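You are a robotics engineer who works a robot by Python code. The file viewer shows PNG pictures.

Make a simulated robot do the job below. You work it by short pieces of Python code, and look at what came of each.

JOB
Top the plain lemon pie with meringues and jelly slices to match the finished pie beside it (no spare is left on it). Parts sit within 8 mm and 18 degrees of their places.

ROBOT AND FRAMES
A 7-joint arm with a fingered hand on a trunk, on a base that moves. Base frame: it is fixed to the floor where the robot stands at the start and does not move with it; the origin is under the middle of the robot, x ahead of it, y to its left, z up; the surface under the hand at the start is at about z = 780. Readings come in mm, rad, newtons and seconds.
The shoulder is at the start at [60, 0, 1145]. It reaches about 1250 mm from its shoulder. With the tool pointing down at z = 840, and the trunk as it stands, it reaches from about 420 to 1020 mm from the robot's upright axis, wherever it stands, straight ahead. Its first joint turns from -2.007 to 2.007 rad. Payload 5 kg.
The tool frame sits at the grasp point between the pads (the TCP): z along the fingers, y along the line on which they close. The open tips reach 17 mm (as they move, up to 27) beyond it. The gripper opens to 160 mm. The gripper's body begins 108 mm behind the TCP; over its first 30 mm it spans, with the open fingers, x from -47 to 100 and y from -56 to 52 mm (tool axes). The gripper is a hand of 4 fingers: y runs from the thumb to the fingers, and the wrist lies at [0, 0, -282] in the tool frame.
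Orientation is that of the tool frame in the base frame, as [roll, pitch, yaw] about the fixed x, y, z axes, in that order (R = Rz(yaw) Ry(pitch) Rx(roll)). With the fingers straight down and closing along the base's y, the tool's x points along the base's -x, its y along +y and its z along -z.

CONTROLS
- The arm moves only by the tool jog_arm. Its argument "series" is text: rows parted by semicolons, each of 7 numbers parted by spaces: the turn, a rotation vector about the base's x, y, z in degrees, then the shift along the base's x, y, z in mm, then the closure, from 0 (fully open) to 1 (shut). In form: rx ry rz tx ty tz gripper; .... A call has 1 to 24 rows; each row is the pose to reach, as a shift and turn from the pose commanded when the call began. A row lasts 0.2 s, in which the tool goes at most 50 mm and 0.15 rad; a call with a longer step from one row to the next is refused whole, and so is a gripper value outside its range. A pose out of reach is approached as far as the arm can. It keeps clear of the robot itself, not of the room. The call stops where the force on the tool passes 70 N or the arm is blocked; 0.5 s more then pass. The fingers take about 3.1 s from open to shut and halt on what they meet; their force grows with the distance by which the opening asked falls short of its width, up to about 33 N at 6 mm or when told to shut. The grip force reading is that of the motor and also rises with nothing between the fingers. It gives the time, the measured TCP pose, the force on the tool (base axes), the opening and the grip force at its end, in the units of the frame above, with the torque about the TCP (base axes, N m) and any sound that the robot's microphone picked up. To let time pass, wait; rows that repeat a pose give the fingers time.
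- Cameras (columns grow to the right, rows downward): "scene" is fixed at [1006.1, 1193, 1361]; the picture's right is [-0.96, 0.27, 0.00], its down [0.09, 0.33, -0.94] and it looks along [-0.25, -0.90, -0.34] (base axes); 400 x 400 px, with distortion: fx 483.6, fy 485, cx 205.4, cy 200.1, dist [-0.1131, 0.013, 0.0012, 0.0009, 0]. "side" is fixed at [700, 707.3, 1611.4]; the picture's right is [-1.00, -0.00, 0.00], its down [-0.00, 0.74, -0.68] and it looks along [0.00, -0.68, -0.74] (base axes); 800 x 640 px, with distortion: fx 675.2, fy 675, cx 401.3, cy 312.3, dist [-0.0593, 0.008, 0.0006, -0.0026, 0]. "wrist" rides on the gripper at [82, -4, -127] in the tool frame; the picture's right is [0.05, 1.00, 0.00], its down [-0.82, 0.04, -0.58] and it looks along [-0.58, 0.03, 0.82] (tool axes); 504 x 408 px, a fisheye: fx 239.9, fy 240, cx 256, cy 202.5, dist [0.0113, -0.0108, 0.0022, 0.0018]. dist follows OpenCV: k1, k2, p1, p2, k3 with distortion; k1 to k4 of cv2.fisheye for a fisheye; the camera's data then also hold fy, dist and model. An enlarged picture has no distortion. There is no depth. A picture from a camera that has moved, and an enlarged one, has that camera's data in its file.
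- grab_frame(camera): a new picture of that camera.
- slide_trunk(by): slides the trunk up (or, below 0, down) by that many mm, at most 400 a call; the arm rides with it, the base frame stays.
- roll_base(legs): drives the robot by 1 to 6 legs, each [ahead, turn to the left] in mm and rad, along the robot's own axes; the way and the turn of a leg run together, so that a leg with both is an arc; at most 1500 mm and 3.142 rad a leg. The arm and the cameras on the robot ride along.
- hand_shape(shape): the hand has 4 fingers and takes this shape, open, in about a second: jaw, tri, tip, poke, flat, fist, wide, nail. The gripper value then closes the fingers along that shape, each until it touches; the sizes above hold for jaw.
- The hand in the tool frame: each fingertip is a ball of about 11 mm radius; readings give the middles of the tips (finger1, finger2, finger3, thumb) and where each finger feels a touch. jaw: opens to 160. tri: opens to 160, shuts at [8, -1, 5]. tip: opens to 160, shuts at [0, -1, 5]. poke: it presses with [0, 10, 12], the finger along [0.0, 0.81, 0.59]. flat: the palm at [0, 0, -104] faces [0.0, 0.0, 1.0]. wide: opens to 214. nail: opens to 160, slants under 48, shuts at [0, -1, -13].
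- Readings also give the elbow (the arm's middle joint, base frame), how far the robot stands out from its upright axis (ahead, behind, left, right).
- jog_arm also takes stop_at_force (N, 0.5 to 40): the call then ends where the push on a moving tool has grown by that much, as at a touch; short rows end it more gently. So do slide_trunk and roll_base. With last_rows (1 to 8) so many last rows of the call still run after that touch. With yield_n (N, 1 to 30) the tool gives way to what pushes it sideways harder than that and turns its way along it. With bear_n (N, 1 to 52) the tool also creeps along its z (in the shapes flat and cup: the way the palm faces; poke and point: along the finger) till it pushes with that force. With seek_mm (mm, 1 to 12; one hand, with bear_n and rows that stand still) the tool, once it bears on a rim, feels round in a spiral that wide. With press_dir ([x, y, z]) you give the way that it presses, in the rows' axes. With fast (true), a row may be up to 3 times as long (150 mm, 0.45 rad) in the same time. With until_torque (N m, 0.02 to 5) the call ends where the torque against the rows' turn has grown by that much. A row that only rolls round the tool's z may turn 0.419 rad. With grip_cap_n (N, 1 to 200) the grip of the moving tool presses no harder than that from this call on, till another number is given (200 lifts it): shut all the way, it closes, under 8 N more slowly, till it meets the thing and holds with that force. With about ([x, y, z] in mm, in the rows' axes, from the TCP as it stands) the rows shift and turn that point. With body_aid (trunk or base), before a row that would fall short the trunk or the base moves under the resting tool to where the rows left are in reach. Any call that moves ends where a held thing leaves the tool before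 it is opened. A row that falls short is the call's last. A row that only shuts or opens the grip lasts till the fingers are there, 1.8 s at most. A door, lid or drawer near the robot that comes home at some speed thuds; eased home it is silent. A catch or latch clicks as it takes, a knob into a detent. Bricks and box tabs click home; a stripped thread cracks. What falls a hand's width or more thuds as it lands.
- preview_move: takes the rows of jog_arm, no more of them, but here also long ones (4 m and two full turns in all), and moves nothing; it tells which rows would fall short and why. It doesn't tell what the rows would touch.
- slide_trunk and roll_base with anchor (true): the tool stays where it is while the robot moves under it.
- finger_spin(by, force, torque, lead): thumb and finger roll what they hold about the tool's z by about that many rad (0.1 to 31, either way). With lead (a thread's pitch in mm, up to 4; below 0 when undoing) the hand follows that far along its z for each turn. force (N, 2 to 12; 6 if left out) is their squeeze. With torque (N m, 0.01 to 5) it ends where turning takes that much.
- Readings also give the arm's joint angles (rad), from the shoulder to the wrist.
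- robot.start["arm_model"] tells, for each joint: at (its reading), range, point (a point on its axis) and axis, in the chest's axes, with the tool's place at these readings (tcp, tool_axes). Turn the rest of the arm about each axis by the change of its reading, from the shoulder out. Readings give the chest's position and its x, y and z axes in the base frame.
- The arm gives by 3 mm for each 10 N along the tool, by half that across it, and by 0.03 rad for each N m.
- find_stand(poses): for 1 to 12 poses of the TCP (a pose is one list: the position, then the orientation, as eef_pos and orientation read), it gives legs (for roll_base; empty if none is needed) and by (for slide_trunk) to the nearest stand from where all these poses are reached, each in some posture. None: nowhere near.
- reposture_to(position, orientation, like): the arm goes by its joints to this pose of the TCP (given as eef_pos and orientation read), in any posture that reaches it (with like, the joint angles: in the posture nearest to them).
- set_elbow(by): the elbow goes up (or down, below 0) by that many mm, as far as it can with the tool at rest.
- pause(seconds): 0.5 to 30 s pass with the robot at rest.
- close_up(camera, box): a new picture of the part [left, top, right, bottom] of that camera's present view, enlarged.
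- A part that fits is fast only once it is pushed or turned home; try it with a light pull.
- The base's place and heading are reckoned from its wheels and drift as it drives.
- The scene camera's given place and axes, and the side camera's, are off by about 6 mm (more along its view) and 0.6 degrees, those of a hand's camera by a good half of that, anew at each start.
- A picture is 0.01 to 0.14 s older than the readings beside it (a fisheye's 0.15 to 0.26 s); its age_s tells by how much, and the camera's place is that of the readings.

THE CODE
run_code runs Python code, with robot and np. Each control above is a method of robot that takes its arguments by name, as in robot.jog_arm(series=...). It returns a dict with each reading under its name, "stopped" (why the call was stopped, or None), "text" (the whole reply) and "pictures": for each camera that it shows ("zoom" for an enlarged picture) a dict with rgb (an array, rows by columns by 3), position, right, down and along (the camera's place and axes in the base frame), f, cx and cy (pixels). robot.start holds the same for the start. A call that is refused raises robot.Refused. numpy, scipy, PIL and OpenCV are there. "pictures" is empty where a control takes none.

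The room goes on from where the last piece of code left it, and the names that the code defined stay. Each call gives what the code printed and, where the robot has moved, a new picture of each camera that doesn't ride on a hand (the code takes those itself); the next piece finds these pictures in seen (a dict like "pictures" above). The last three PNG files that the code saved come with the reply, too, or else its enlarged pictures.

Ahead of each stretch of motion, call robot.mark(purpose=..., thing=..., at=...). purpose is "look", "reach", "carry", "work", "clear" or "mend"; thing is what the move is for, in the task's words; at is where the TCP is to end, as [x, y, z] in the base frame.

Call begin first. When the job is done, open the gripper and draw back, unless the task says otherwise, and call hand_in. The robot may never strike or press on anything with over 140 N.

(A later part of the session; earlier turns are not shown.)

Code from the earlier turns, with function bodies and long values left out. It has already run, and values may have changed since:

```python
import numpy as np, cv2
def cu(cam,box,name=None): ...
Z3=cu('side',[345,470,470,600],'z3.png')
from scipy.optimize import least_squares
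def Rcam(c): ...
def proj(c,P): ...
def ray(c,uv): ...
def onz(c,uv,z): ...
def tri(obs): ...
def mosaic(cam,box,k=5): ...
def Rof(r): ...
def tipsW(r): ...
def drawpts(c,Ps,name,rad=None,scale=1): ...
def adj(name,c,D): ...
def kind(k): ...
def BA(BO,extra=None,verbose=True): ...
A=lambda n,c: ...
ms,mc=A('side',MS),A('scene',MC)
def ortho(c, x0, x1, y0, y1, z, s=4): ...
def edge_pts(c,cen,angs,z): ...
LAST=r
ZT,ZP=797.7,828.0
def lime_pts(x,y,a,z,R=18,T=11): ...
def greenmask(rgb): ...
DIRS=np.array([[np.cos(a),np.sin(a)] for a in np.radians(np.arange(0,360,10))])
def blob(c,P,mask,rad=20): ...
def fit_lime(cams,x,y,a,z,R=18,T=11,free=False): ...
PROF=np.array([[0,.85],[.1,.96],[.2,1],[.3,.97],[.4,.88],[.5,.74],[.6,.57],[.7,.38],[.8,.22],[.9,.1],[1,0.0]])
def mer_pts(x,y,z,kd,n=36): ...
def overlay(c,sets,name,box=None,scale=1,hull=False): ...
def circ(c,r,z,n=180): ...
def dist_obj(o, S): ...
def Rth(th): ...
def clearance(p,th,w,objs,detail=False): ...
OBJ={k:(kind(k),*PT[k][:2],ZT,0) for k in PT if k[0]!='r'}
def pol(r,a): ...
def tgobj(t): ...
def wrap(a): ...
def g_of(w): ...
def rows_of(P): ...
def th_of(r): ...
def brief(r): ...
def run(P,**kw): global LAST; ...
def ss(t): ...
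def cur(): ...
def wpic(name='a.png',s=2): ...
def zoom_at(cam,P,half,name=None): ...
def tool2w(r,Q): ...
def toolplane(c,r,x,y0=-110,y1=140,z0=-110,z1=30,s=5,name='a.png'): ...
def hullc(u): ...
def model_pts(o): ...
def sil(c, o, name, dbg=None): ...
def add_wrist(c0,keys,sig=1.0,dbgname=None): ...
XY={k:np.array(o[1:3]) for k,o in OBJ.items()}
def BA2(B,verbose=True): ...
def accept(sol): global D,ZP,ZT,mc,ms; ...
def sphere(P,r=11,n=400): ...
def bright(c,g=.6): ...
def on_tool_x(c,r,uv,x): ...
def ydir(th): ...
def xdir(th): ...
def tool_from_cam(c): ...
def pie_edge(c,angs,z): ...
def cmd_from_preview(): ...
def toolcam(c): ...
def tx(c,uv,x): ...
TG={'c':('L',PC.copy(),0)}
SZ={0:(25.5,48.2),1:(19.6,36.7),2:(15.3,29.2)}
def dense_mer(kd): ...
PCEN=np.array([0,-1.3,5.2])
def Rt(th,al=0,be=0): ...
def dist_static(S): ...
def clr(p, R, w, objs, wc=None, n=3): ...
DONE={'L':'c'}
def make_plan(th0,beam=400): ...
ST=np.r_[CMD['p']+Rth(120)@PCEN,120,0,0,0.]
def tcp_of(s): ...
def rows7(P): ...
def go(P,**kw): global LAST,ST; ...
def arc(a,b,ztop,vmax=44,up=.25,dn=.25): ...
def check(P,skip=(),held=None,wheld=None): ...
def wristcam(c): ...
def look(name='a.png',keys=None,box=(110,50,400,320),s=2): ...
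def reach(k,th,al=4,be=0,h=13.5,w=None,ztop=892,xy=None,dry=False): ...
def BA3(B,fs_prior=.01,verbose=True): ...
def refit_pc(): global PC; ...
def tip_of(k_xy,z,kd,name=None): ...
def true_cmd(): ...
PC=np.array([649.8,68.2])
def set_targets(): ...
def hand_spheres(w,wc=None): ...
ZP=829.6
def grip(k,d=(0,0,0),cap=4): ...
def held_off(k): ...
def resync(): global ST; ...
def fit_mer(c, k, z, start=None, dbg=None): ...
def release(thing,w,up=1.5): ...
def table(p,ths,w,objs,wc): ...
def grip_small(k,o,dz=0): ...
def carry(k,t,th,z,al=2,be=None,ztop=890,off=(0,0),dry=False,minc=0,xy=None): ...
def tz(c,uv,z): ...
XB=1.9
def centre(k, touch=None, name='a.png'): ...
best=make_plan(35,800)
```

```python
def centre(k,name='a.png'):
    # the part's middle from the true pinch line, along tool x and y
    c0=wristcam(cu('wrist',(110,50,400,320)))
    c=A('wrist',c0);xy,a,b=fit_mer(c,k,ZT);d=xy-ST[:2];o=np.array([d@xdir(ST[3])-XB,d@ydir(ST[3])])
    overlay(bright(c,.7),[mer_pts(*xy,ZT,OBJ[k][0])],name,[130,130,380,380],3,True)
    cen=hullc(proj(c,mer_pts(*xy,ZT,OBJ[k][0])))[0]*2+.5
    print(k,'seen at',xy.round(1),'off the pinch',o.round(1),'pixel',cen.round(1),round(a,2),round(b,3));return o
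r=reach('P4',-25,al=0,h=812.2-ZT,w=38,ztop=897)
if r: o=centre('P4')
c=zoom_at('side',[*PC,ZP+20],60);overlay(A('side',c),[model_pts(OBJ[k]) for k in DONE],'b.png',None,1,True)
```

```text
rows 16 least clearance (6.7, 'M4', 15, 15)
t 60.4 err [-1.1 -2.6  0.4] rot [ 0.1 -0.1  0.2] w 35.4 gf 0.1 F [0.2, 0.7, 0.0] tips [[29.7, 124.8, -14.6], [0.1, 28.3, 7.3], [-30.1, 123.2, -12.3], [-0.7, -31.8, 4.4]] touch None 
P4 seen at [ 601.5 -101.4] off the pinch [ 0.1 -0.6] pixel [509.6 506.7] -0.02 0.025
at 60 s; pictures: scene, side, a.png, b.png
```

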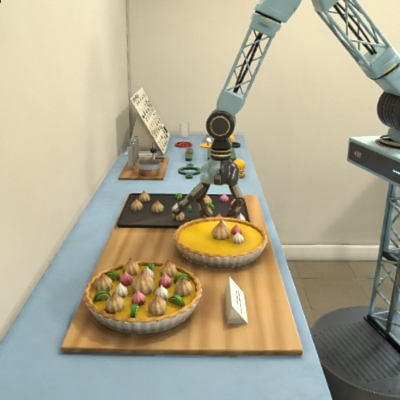

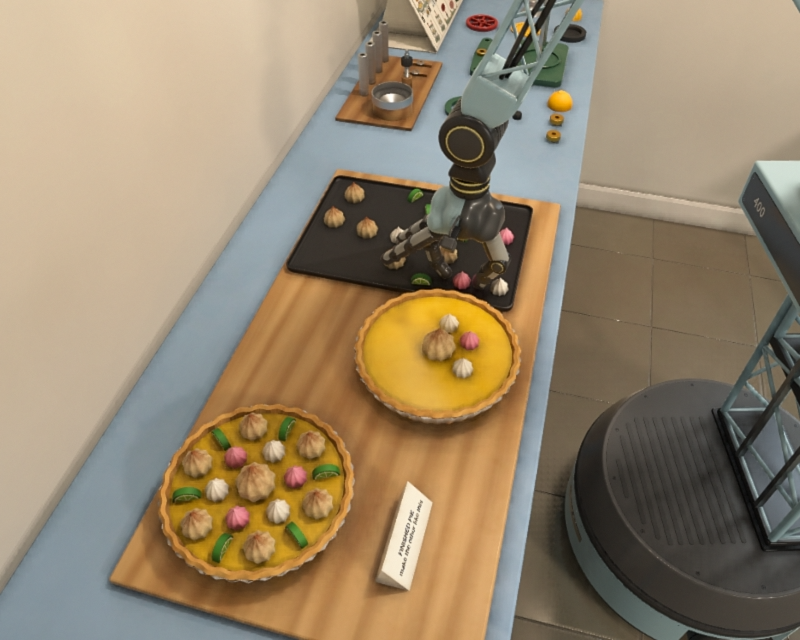

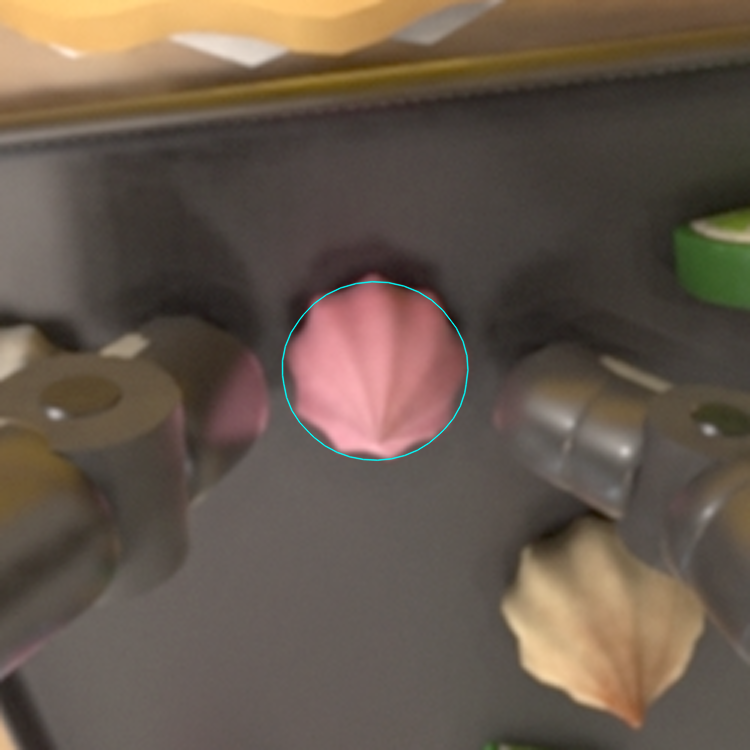

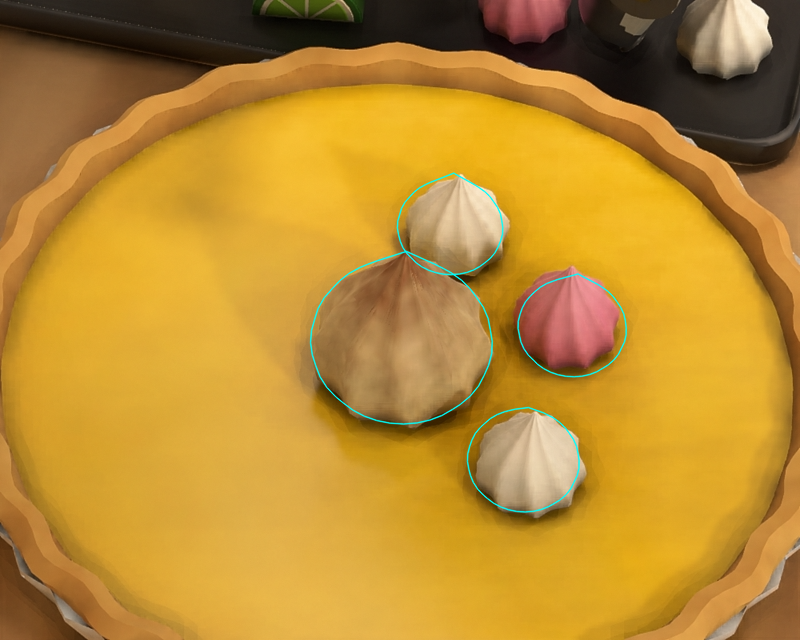

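```python
def grip_small(k,o,dz=-1.2,cap=2.5,bear=2):
    q0=ST.copy();q0[:2]+=o[0]*xdir(ST[3])+o[1]*ydir(ST[3]);q0[2]+=dz;q=q0.copy();q[6]=16
    r=go([q0,q0,q,q],grip_cap_n=cap,bear_n=bear)
    d=true_cmd();ST[:3]+=d;print('cmd shift',d.round(1),ST[:3].round(1))
    t=r.get('touch');ok=t is not None and t[1] is not None and t[3] is not None and 21<r['width']<29 and r['grasp_force']>cap*.6
    print('held' if ok else 'NOT HELD');return ok
ok=grip_small('P4',(.8,0))
o=centre('P4')
```

```text
t 61.7 err [ 0.1 -1.2  2.8] rot [0.1 0.  0.2] w 21.9 gf 2.9 F [-0.5, 0.27, 3.79] tips [[29.1, 124.2, -14.0], [0.2, 22.0, 7.1], [-29.7, 121.3, -12.4], [0.6, -25.6, 4.6]] touch [None, [0.7, 14.5, 8.3], None, [0.3, -21.9, 15.1]] 
cmd shift [-0.  -1.9  0.1] [ 601.5 -104.7  811.1]
held
P4 seen at [ 601.4 -102.6] off the pinch [-0.1 -1. ] pixel [507.6 511.8] 0.0 0.034
at 62 s; pictures: scene, side, a.png
```

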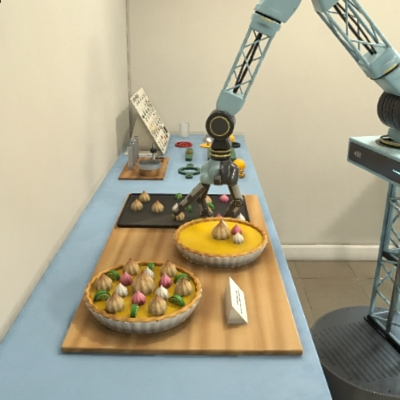

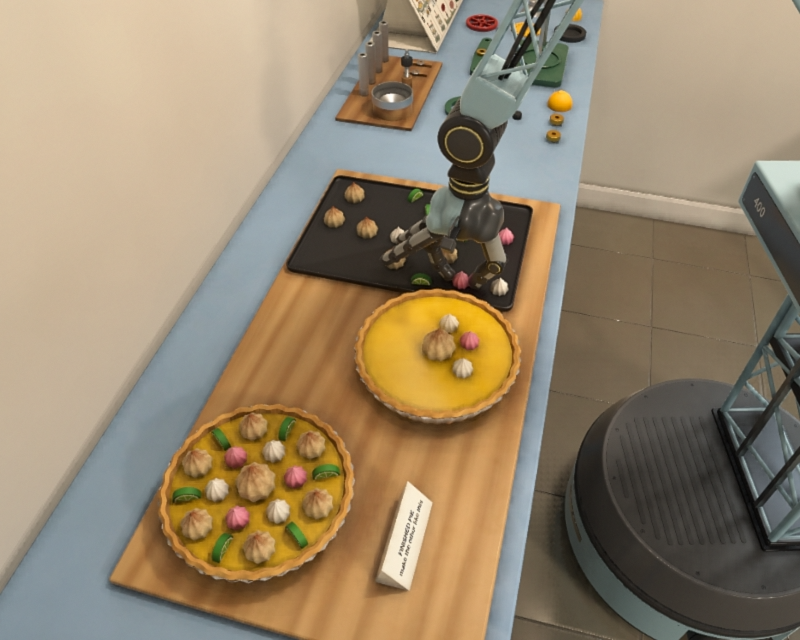

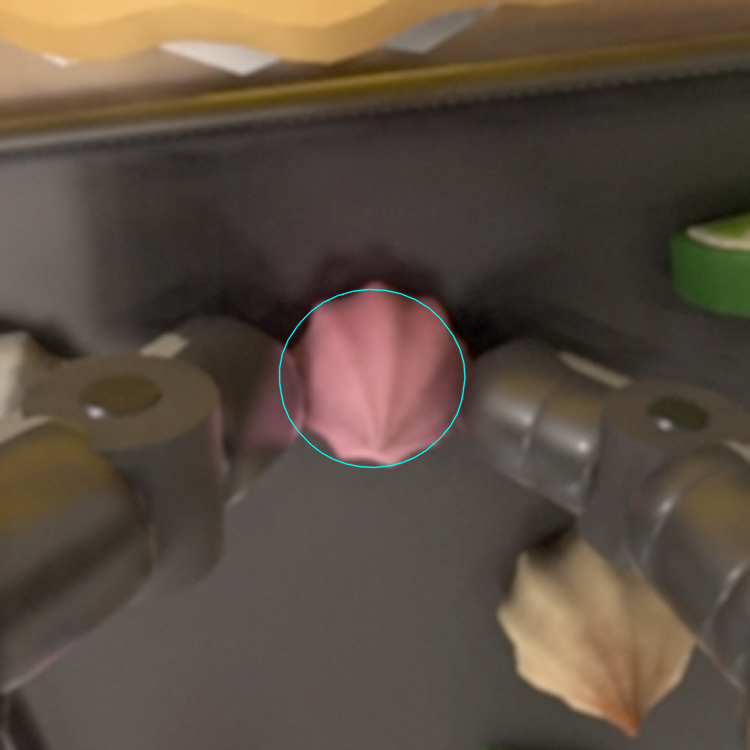

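```python
def touch_down(k,zmin,f=1.2):
    a=ST.copy();n=max(2,int(np.ceil((a[2]-zmin)/2)));P=[np.r_[a[:2],z,a[3:]] for z in np.linspace(a[2],zmin,n+1)[1:]]
    r=go(P,stop_at_force=f)
    if r['stopped']: ST[:2]=a[:2];ST[:3]+=true_cmd()
    print('down at',ST[:3].round(1));return r
r=carry('P4','s1',-25,848.0,al=1.5,off=(0.5,.3),ztop=897)
if r and not r['stopped']:
    if r['ft_force'][2]<1.2: touch_down('P4',844.0)
    c=look('b.png')
```

```text
rows 17 least clearance (6.5, 'M4', 12, 0)
STOPPED at [663.74140943 108.77755088 894.46728262]
t 65.0 err [0. 0. 0.] rot [-0.1  0.   0.2] w 22.1 gf 2.1 F [-0.2, 0.7, -0.6] tips [[30.1, 122.6, -12.5], [0.5, 20.4, 5.3], [-30.3, 121.6, -11.5], [0.2, -22.6, 4.2]] touch None stopped in row 15: the held thing left the tool; the commanded pose is now the measured one
   > stopped in row 15: the held thing left the tool; the commanded pose is now the measured one
ST [ 6.626e+02  1.094e+02  8.940e+02 -2.480e+01  1.500e+00 -1.000e-01
  1.600e+01]
at 65 s; pictures: scene, side
```

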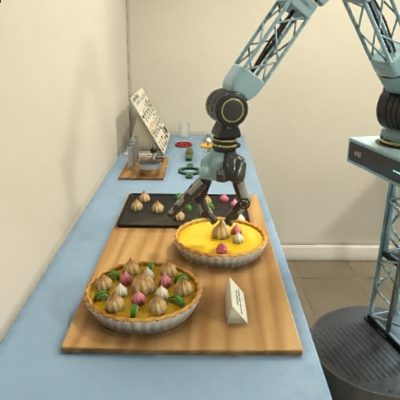

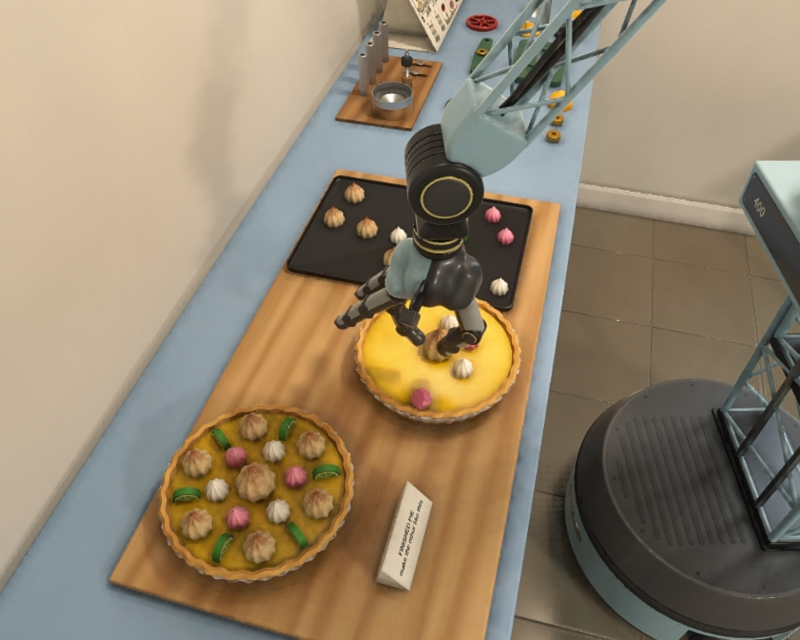

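```python
cs=zoom_at('side',[PC[0],PC[1]+45,ZP+15],60);overlay(A('side',cs),[model_pts(OBJ[k]) for k in DONE],'a.png',None,1.4,True)
cc=zoom_at('scene',[PC[0],PC[1]+45,ZP+15],33);overlay(A('scene',cc),[model_pts(OBJ[k]) for k in DONE],'b.png',None,3,True)
cw=wristcam(cu('wrist',(110,20,400,290)));overlay(A('wrist',cw),[model_pts(OBJ[k]) for k in DONE],'c.png',None,2,True)
```

```text
at 65 s; pictures: a.png, b.png, c.png
```

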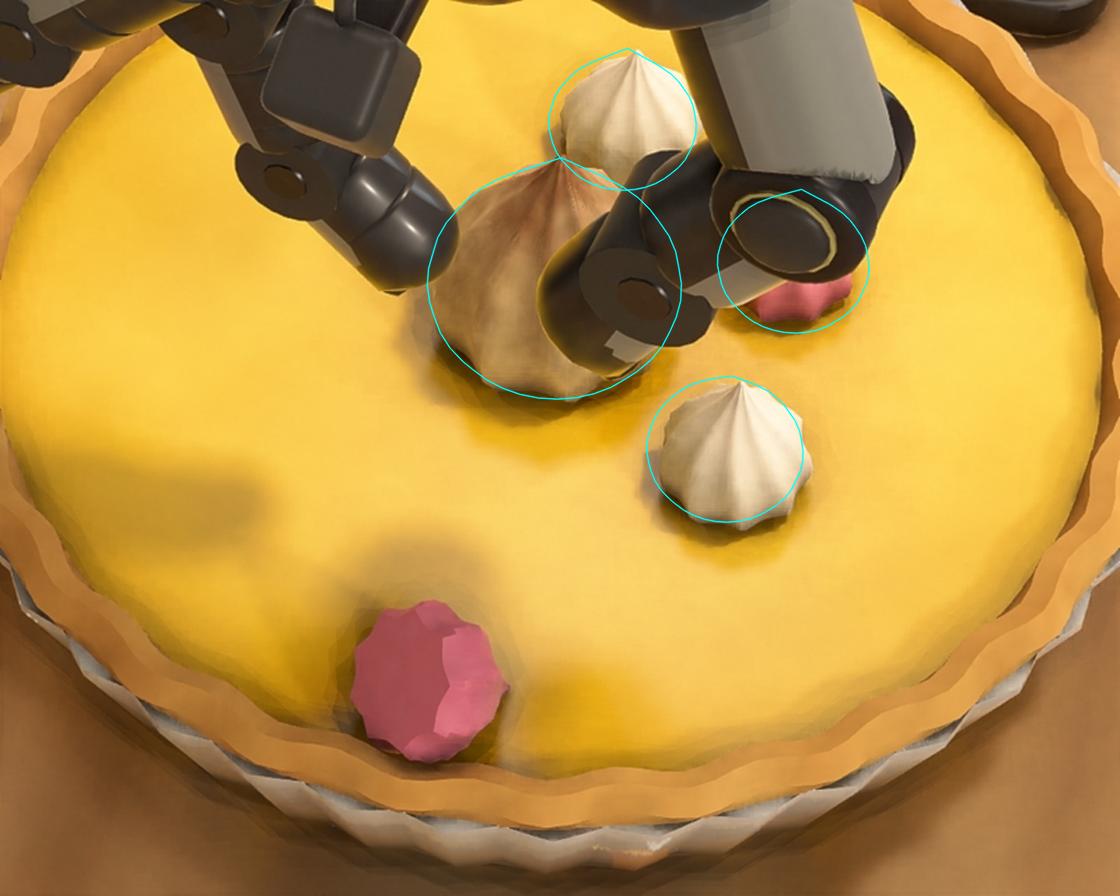

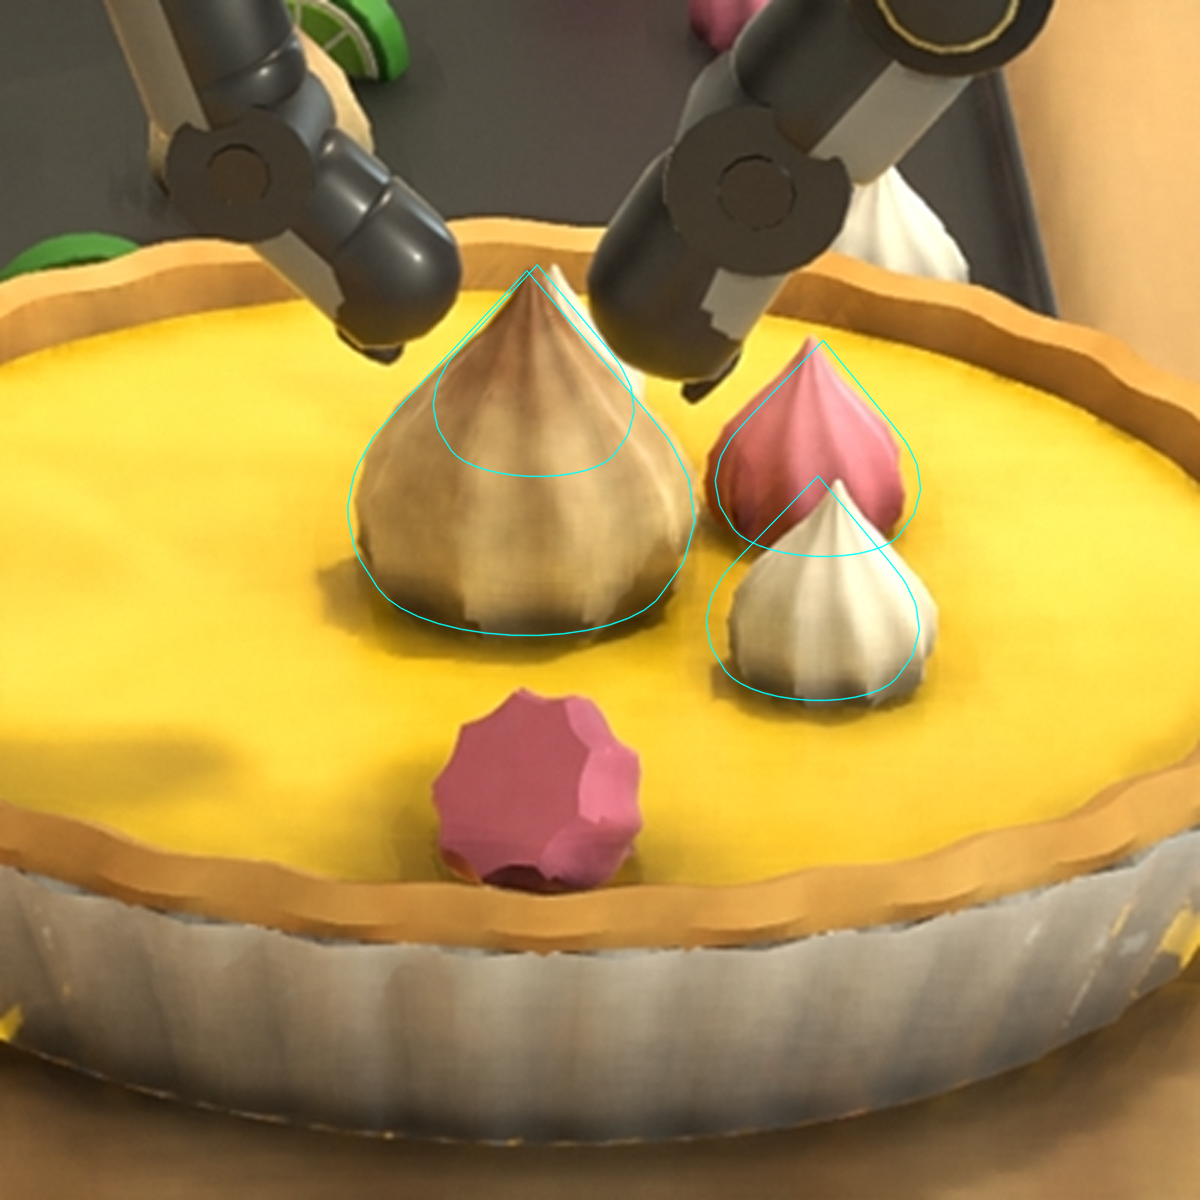

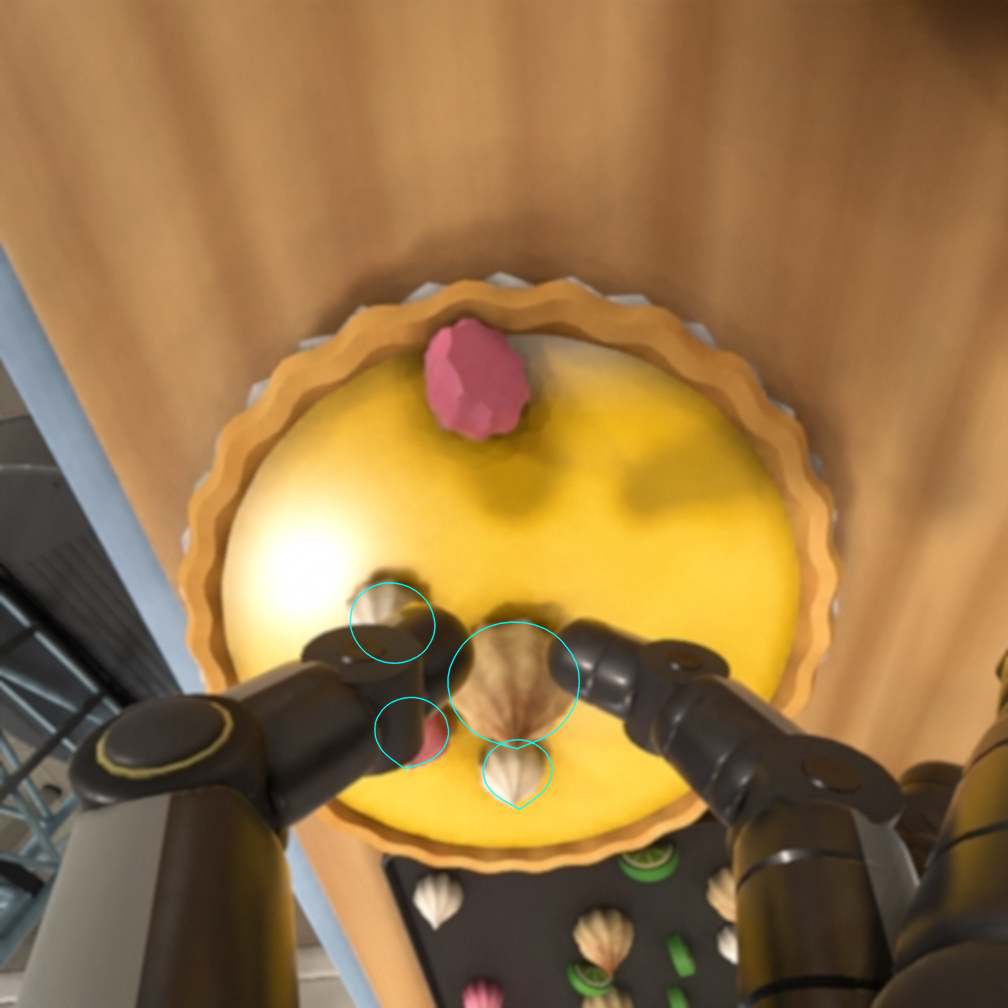

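```python
def pinkmask(rgb):
    f=rgb.astype(int);return ((f[...,0]>90)&(f[...,2]>f[...,1]*.78)&(f[...,0]>f[...,1]*1.35)).astype(np.uint8)
def lathe(p,n=24):
    # p: bulge centre xyz, azimuth of the tip, tilt from upright
    az,ti=np.radians(p[3:5]);ax=np.array([np.sin(ti)*np.cos(az),np.sin(ti)*np.sin(az),np.cos(ti)]);e1_=np.array([-np.sin(az),np.cos(az),0]);e2_=np.cross(ax,e1_)
    R,H=SZ[2];a=np.linspace(0,2*np.pi,n,endpoint=False)
    return np.concatenate([p[:3]+ax*(h-.25)*H+R*r*(np.cos(a)[:,None]*e1_+np.sin(a)[:,None]*e2_) for h,r in PROF])
def support(c,P,mask):
    u=proj(c,P)[0];n,lab,st,ce=cv2.connectedComponentsWithStats(cv2.morphologyEx(mask,cv2.MORPH_OPEN,np.ones((3,3),np.uint8)));d=np.linalg.norm(ce-u,axis=1);d[0]=1e9;d[st[:,4]<200]=1e9
    yy,xx=np.nonzero(lab==d.argmin());return (np.c_[xx,yy]@DIRS.T).max(0),c['f']/abs((P-c['position'])@Rcam(c)[2])
cams=[A('side',cs),A('scene',cc),A('wrist',cw)]
P0,e=tri([(cams[0],np.array((428,682))/1.4),(cams[1],np.array((537,790))/3),(cams[2],np.array((476,380))/2)]);print(P0,e)
Bc,e=tri([(cams[0],np.array((398,678))/1.4),(cams[1],np.array((512,783))/3),(cams[2],np.array((492,372))/2)]);print('base centre',Bc,e)
sups=[support(c,P0,pinkmask(c['rgb'])) for c in cams]
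def f(p):
    L=lathe(p);return np.r_[np.concatenate([((proj(c,L)@DIRS.T).max(0)-s)/k-p[5] for c,(s,k) in zip(cams,sups)]),(L[:,2].min()-ZP)*2]
s=min((least_squares(f,[*P0,az,125,0],loss='soft_l1',f_scale=.5) for az in(180,210,240)),key=lambda s:s.cost);print(s.x,s.cost);LY=s.x.copy()
L=lathe(LY,40)
overlay(cams[0],[L[:40],L[-1:],L[80:120]],'a.png',[200,380,420,600],4);overlay(cams[1],[L[:40],L[-1:],L[80:120]],'b.png',[120,210,240,320],7);overlay(cams[2],[L[:40],L[-1:],L[80:120]],'c.png',[180,130,300,250],7)
print('r from pie centre',np.hypot(*(LY[:2]-PC)),np.degrees(np.arctan2(*(LY[:2]-PC)[::-1])))
```

```text
[677.32587297 166.99546512 844.03544415] [0.4, 0.1, 0.3]
base centre [682.10724471 167.5123223  845.97426215] [0.5, 0.9, 0.5]
[6.76875922e+02 1.66640238e+02 8.43179593e+02 2.04256815e+02
 1.28228360e+02 3.60306479e-01] 11.825313992877167
r from pie centre 102.0959644567154 74.6211207773541
at 65 s; pictures: a.png, b.png, c.png
```

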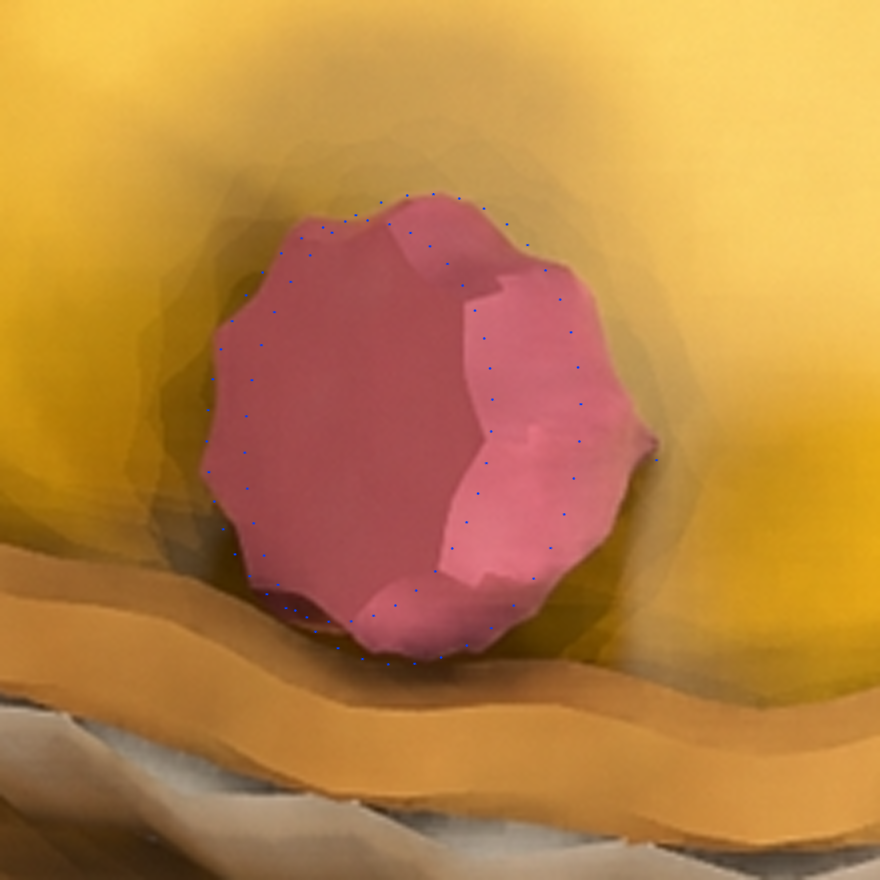

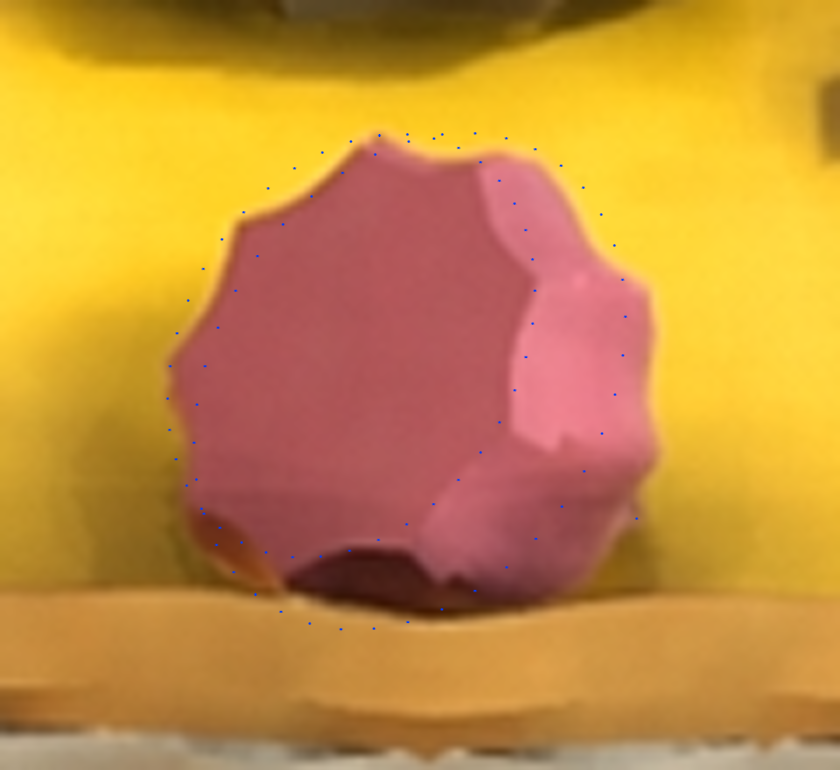

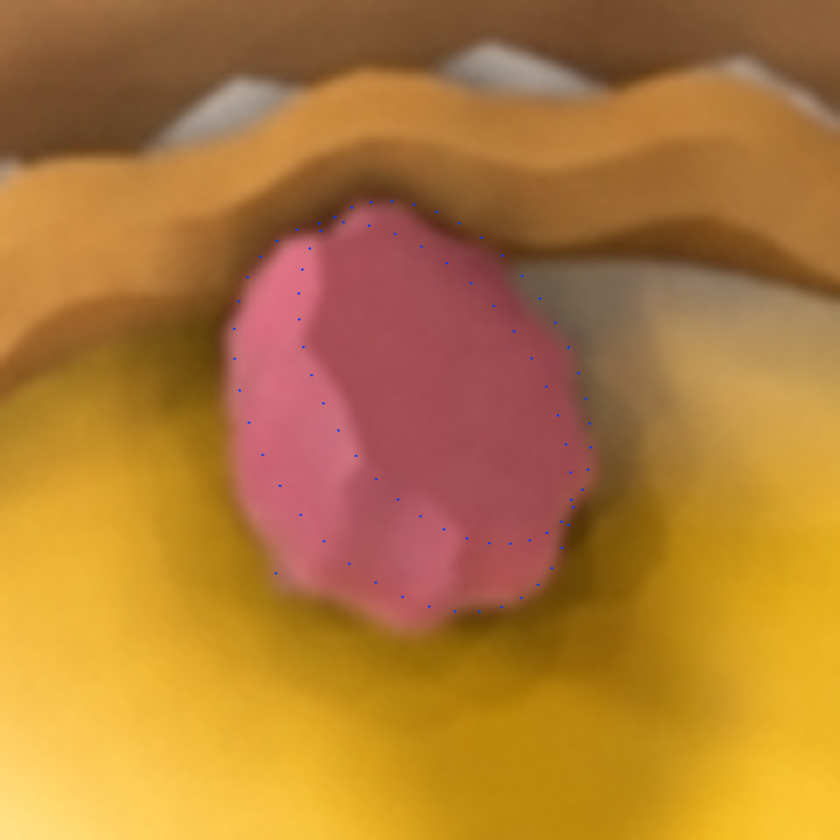

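```python
SIGN=np.array([tri([(ms if 0 else A('side',Z3),a),(mc,b)])[0] for a,b in(((400,55),(1070,582)),((275,490),(1085,762)),((519,159),(1156,680)),((409,591),(1181,867)),((242,546),(1054,865)))]);print(SIGN.round(0))
RC=np.mean([XY[k] for k in XY if k[0]=='r'],0)
def full_spheres(w):
    S=list(hand_spheres(w))
    for x in(30,-30):
        for tip in((108,-2.3),(124,-13)):
            for t in np.linspace(.35,1,6): S.append([x,tip[0]+(42-tip[0])*t,tip[1]+(-100-tip[1])*t,14])
    for t in np.linspace(0,1,4): S.append([0,60-18*t,-48-52*t,14]);S.append([0,-63+28*t,-55-50*t,19])
    for x in(-35,0,35):
        for y in(-40,0,40):
            for z in(-115,-150): S.append([x,y,z,19])
    S+=[[88,-4,-135,20],[-52,0,-150,24],[0,0,-200,45],[0,0,-282,55]]
    return np.array(S)
def clr_full(s,skip=(),n=4):
    H=full_spheres(s[6]);S=s[:3]+(H[:,:3]-PCEN)@Rt(*s[3:6]).T;r=H[:,3]
    out={'static':dist_static(S)-r,'board':S[:,2]-796-r}
    out['ref']=np.hypot(np.maximum(np.hypot(*(S[:,:2]-RC).T)-125,0),np.maximum(S[:,2]-878,0))-r
    a,b=SIGN[0],SIGN[1];t=np.clip((S-a)@(b-a)/((b-a)@(b-a)),0,1);q=S-a-t[:,None]*(b-a)
    out['sign']=np.hypot(np.maximum(np.hypot(q[:,0],q[:,1])-np.clip(-q[:,2],0,50)*.8,0),np.maximum(q[:,2],0))-r
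    for k,o in OBJ.items():
        if k not in skip: out[k]=dist_obj(o,S)-r
    return sorted([(round(float(v.min()),1),k,int(v.argmin())) for k,v in out.items()])[:n]
OBJ['P3']=(2,601.5,56.6,ZP,0);OBJ['W1']=(2,*(TG['s2'][1]+[-2.2,1.2]),ZP,0);OBJ['W2']=(2,*(TG['s4'][1]+[-1.7,0]),ZP,0)
for B in(-45,-50,-55):
    s=np.r_[LY[:2],848,120,7,B,36];print(B,clr_full(s,['P4']),robot.preview_move(series=rows7([s]))['text'].split('\n')[0])
    H=hand_spheres(28);print('   balls',(s[:3]+(H[[0,6],:3]-PCEN)@Rt(*s[3:6]).T).round(1).tolist())
for th in(125,130,140):
  for B in(45,50,55):
    s=np.r_[TG['s1'][1],ZP+15,th,1,B,38];print(th,B,clr_full(s,['P4']),robot.preview_move(series=rows7([s]))['text'].split('\n')[0])
```

```text
[[697. 289. 835.]
 [729. 404. 833.]
 [665. 299. 794.]
 [696. 413. 792.]
 [738. 402. 793.]]
-45 [(1.0, 'static', 0), (8.9, 'L', 49), (28.0, 'P3', 68), (37.3, 'board', 6)] every row is in reach
   balls [[665.1, 188.4, 850.3], [688.9, 144.6, 845.6]]
-50 [(1.1, 'static', 0), (3.9, 'L', 49), (18.4, 'P3', 68), (33.8, 'W1', 70)] every row is in reach
   balls [[665.2, 188.4, 850.4], [688.8, 144.6, 845.5]]
-55 [(-3.2, 'static', 74), (-1.0, 'L', 49), (9.4, 'P3', 68), (28.7, 'W1', 53)] every row is in reach
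   balls [[665.2, 188.4, 850.5], [688.8, 144.6, 845.4]]
125 45 [(6.1, 'L', 6), (12.9, 'static', 36), (17.6, 'ref', 75), (21.4, 'W1', 0)] every row is in reach
125 50 [(3.4, 'ref', 75), (6.1, 'L', 6), (11.0, 'static', 36), (21.3, 'W1', 0)] every row is in reach
125 55 [(-10.8, 'ref', 75), (6.2, 'L', 6), (9.6, 'static', 36), (19.2, 'board', 15)] every row is in reach
130 45 [(8.7, 'L', 6), (11.9, 'static', 36), (17.5, 'ref', 75), (18.8, 'W1', 0)] every row is in reach
130 50 [(3.4, 'ref', 75), (8.8, 'L', 6), (9.9, 'static', 36), (18.8, 'W1', 0)] every row is in reach
130 55 [(-10.8, 'ref', 75), (8.3, 'static', 36), (8.8, 'L', 6), (18.7, 'W1', 0)] every row is in reach
140 45 [(8.6, 'static', 16), (13.8, 'L', 6), (13.8, 'W1', 0), (19.8, 'ref', 75)] every row is in reach
140 50 [(5.8, 'ref', 75), (6.9, 'static', 36), (13.7, 'W1', 0), (13.9, 'L', 6)] every row is in reach
140 55 [(-7.9, 'ref', 75), (5.1, 'static', 36), (13.7, 'W1', 0), (13.9, 'L', 6)] every row is in reach
at 65 s; pictures: scene, side
```

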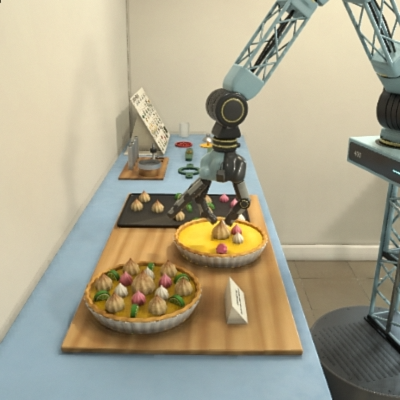

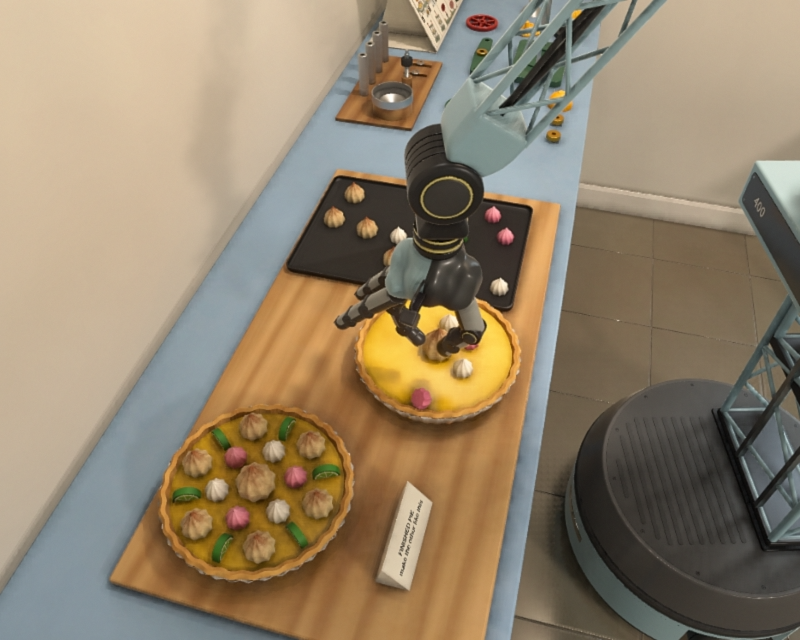

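```python
def check_full(P,skip=()):
    Q=np.r_[[ST],P];w=min((clr_full(Q[i]+(Q[i+1]-Q[i])*t,skip,1)[0]+(i,) for i in range(len(P)) for t in(.5,1)));print('rows',len(P),'least',w);return w[0]
def blend(a,b,n,zlift=0):
    P=[]
    for t in np.arange(1,n+1)/n:
        u=np.interp(t,[0,.12,.85,1],[0,.07,.92,1]);q=a+(b-a)*u;q[2]+=zlift*np.sin(np.pi*u);q[6]=a[6]+(b[6]-a[6])*min(1,t*3);P.append(q)
    return np.array(P)
GP=np.r_[LY[:2]+.5*ydir(204),848.0,120,7,-46,37]
b=GP.copy();b[2]=868
P=blend(ST,b,22,16);check_full(P,['P4']);print(robot.preview_move(series=rows7(P))['text'].split('\n')[0])
robot.mark(purpose='mend',thing='pink meringue',at=list(tcp_of(GP)[0].round(1)))
r=go(P)
def show_lying():
    p,R=tcp_of(ST);f=np.array(LAST['fingertips']);TT=p+f@R.T;sets=[lathe(LY),sphere(TT[1],10.5),sphere(TT[3],12)]
    cs=zoom_at('side',ST[:3],53);overlay(bright(A('side',cs),.7),sets,'a.png',None,1.2,True)
    cc=zoom_at('scene',ST[:3],33);overlay(bright(A('scene',cc),.7),sets,'b.png',None,2.5,True)
    cw=wristcam(cu('wrist',(150,70,360,280)));overlay(bright(A('wrist',cw),.7),sets,'c.png',None,2,True);return cs,cc,cw
v=show_lying()
```

```text
rows 22 least (19.2, 'L', 49, 20)
every row is in reach
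t 70.2 err [ 2.3 -0.9  0.1] rot [-0.   0.1 -0. ] w 36.9 gf 0.0 F [0.1, -0.4, 0.2] tips [[30.2, 124.9, -14.7], [-0.4, 29.1, 6.2], [-29.6, 124.9, -14.9], [-0.5, -31.3, 4.0]] touch None
at 70 s; pictures: scene, side, a.png, b.png, c.png
```

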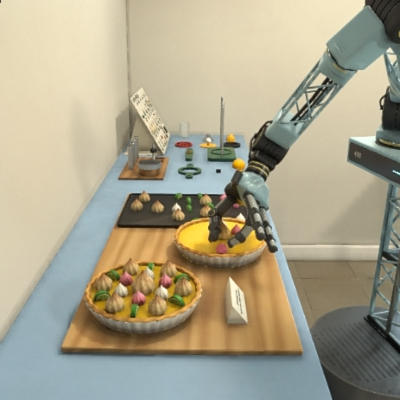

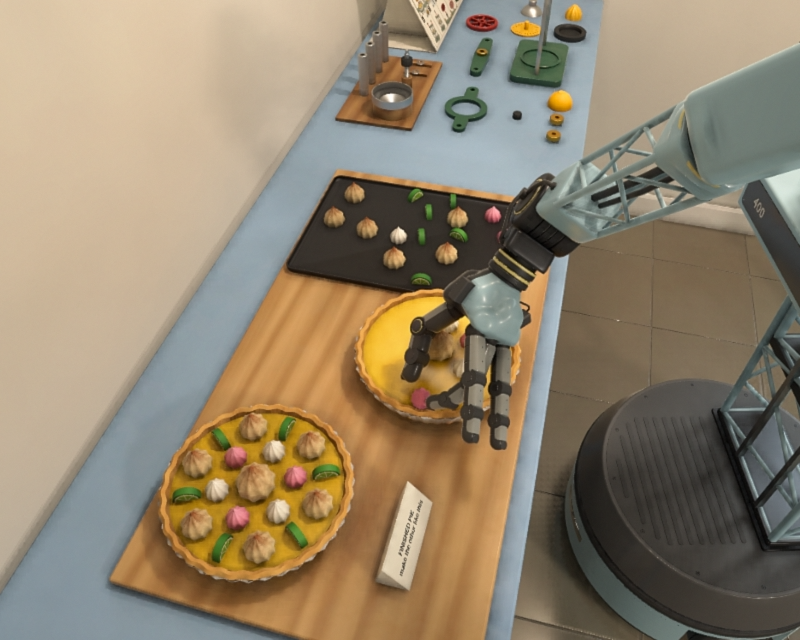

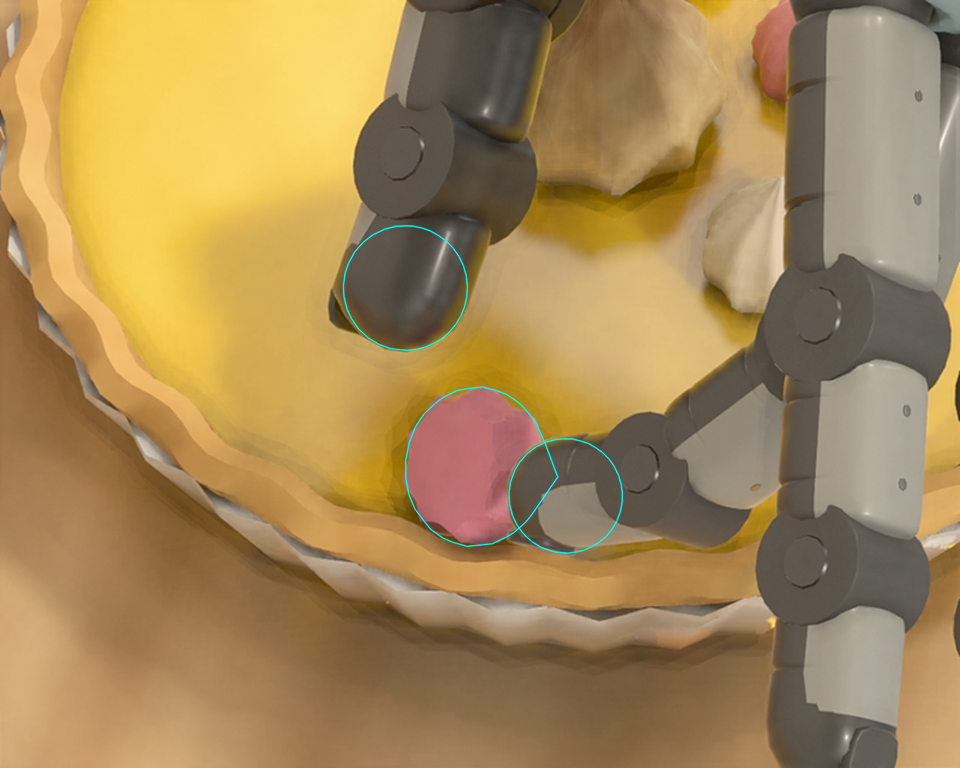

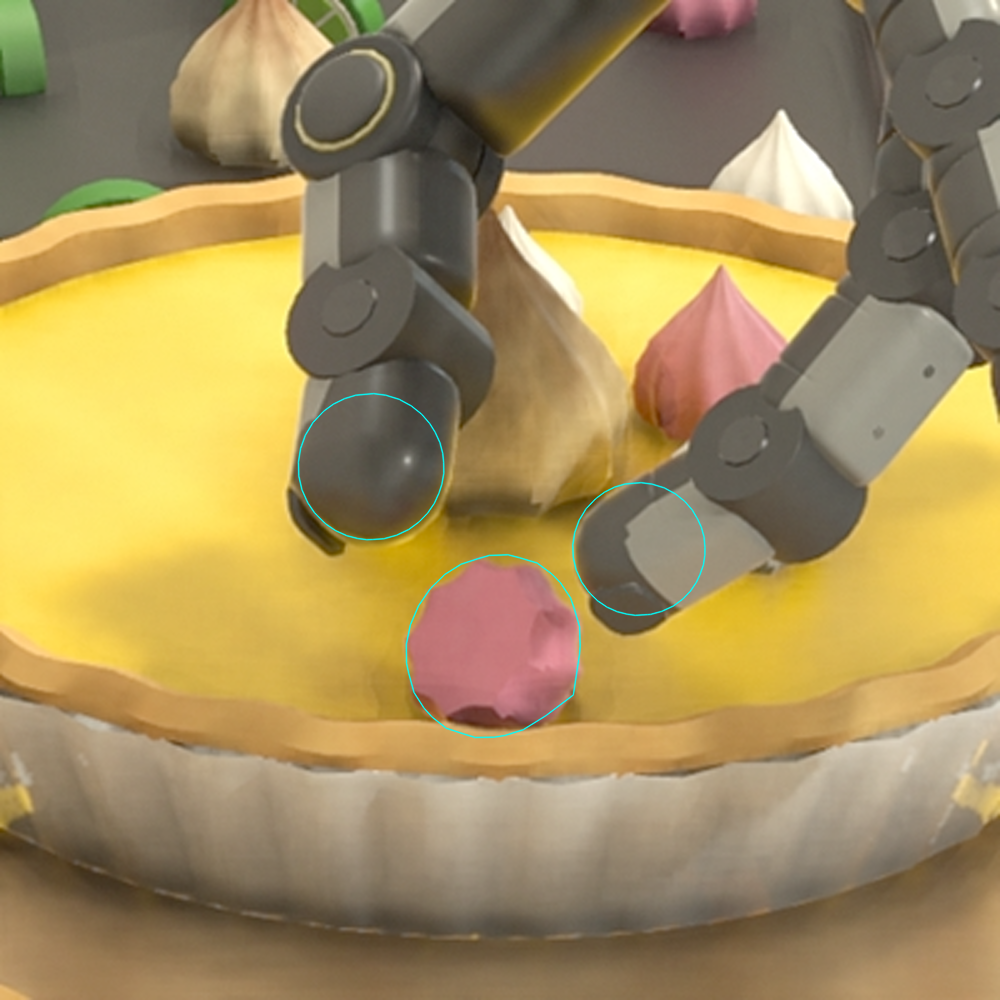

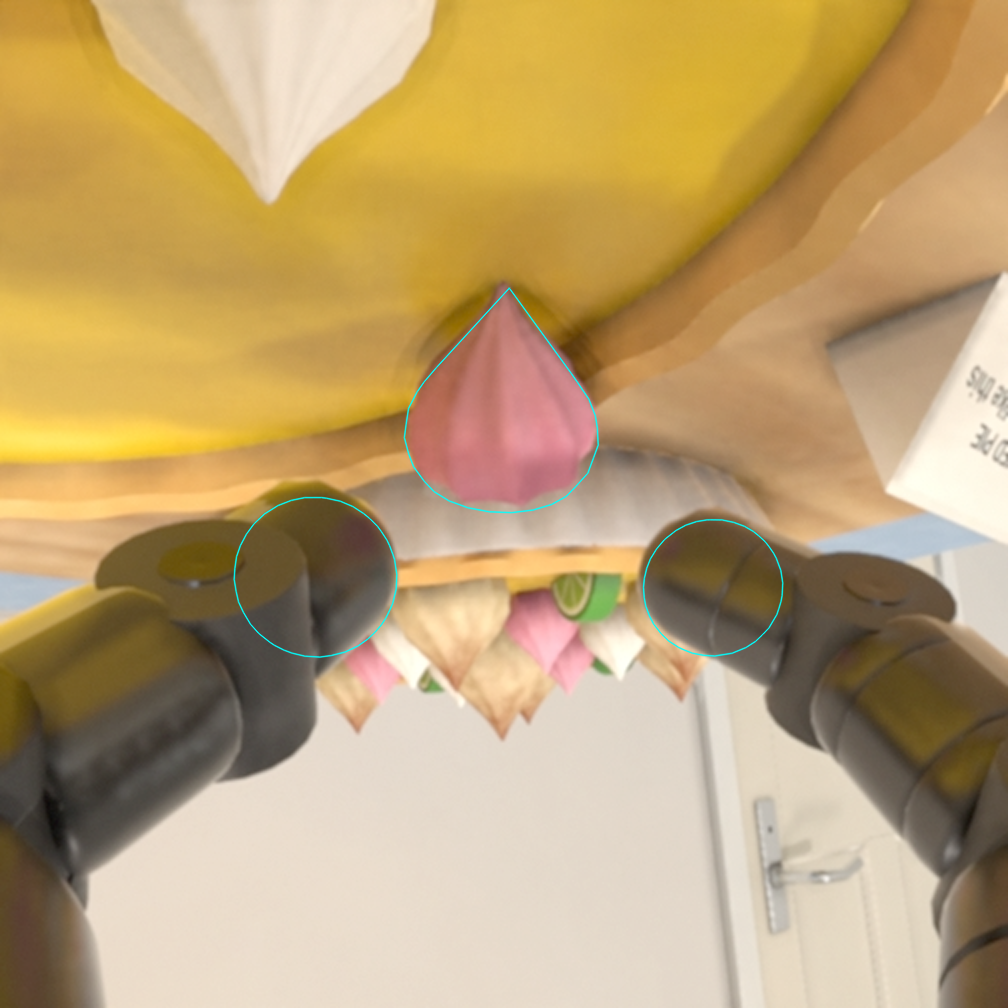

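```python
a=ST.copy();P=[np.r_[a[:2],z,a[3:]] for z in(863,858,854,851,849,847.5,846.5)]
r=go(P,stop_at_force=1.5)
if r['stopped']: ST[:2]=a[:2];ST[:3]+=true_cmd()
print(ST.round(1));v=show_lying()
```

```text
STOPPED at [678.95764042 166.89333833 848.63751707]
t 72.2 err [0. 0. 0.] rot [-0.2  0.2 -0.4] w 36.9 gf 0.1 F [0.2, 0.0, 0.1] tips [[30.2, 124.9, -14.7], [-0.4, 29.1, 6.2], [-29.6, 124.9, -14.9], [-0.5, -31.3, 4.0]] touch [None, None, None, [7.7, -33.6, 18.6]] stopped in row 7: the force on the tool changed by as much as was asked; the commanded pose now lies on the row's line, as far along as the tool got
   > stopped in row 7: the force on the tool changed by as much as was asked; the commanded pose now lies on the row's line, as far along as the tool got
[677.7 166.3 848.8 120.    7.  -46.   37. ]
at 72 s; pictures: scene, side, a.png, b.png, c.png
```

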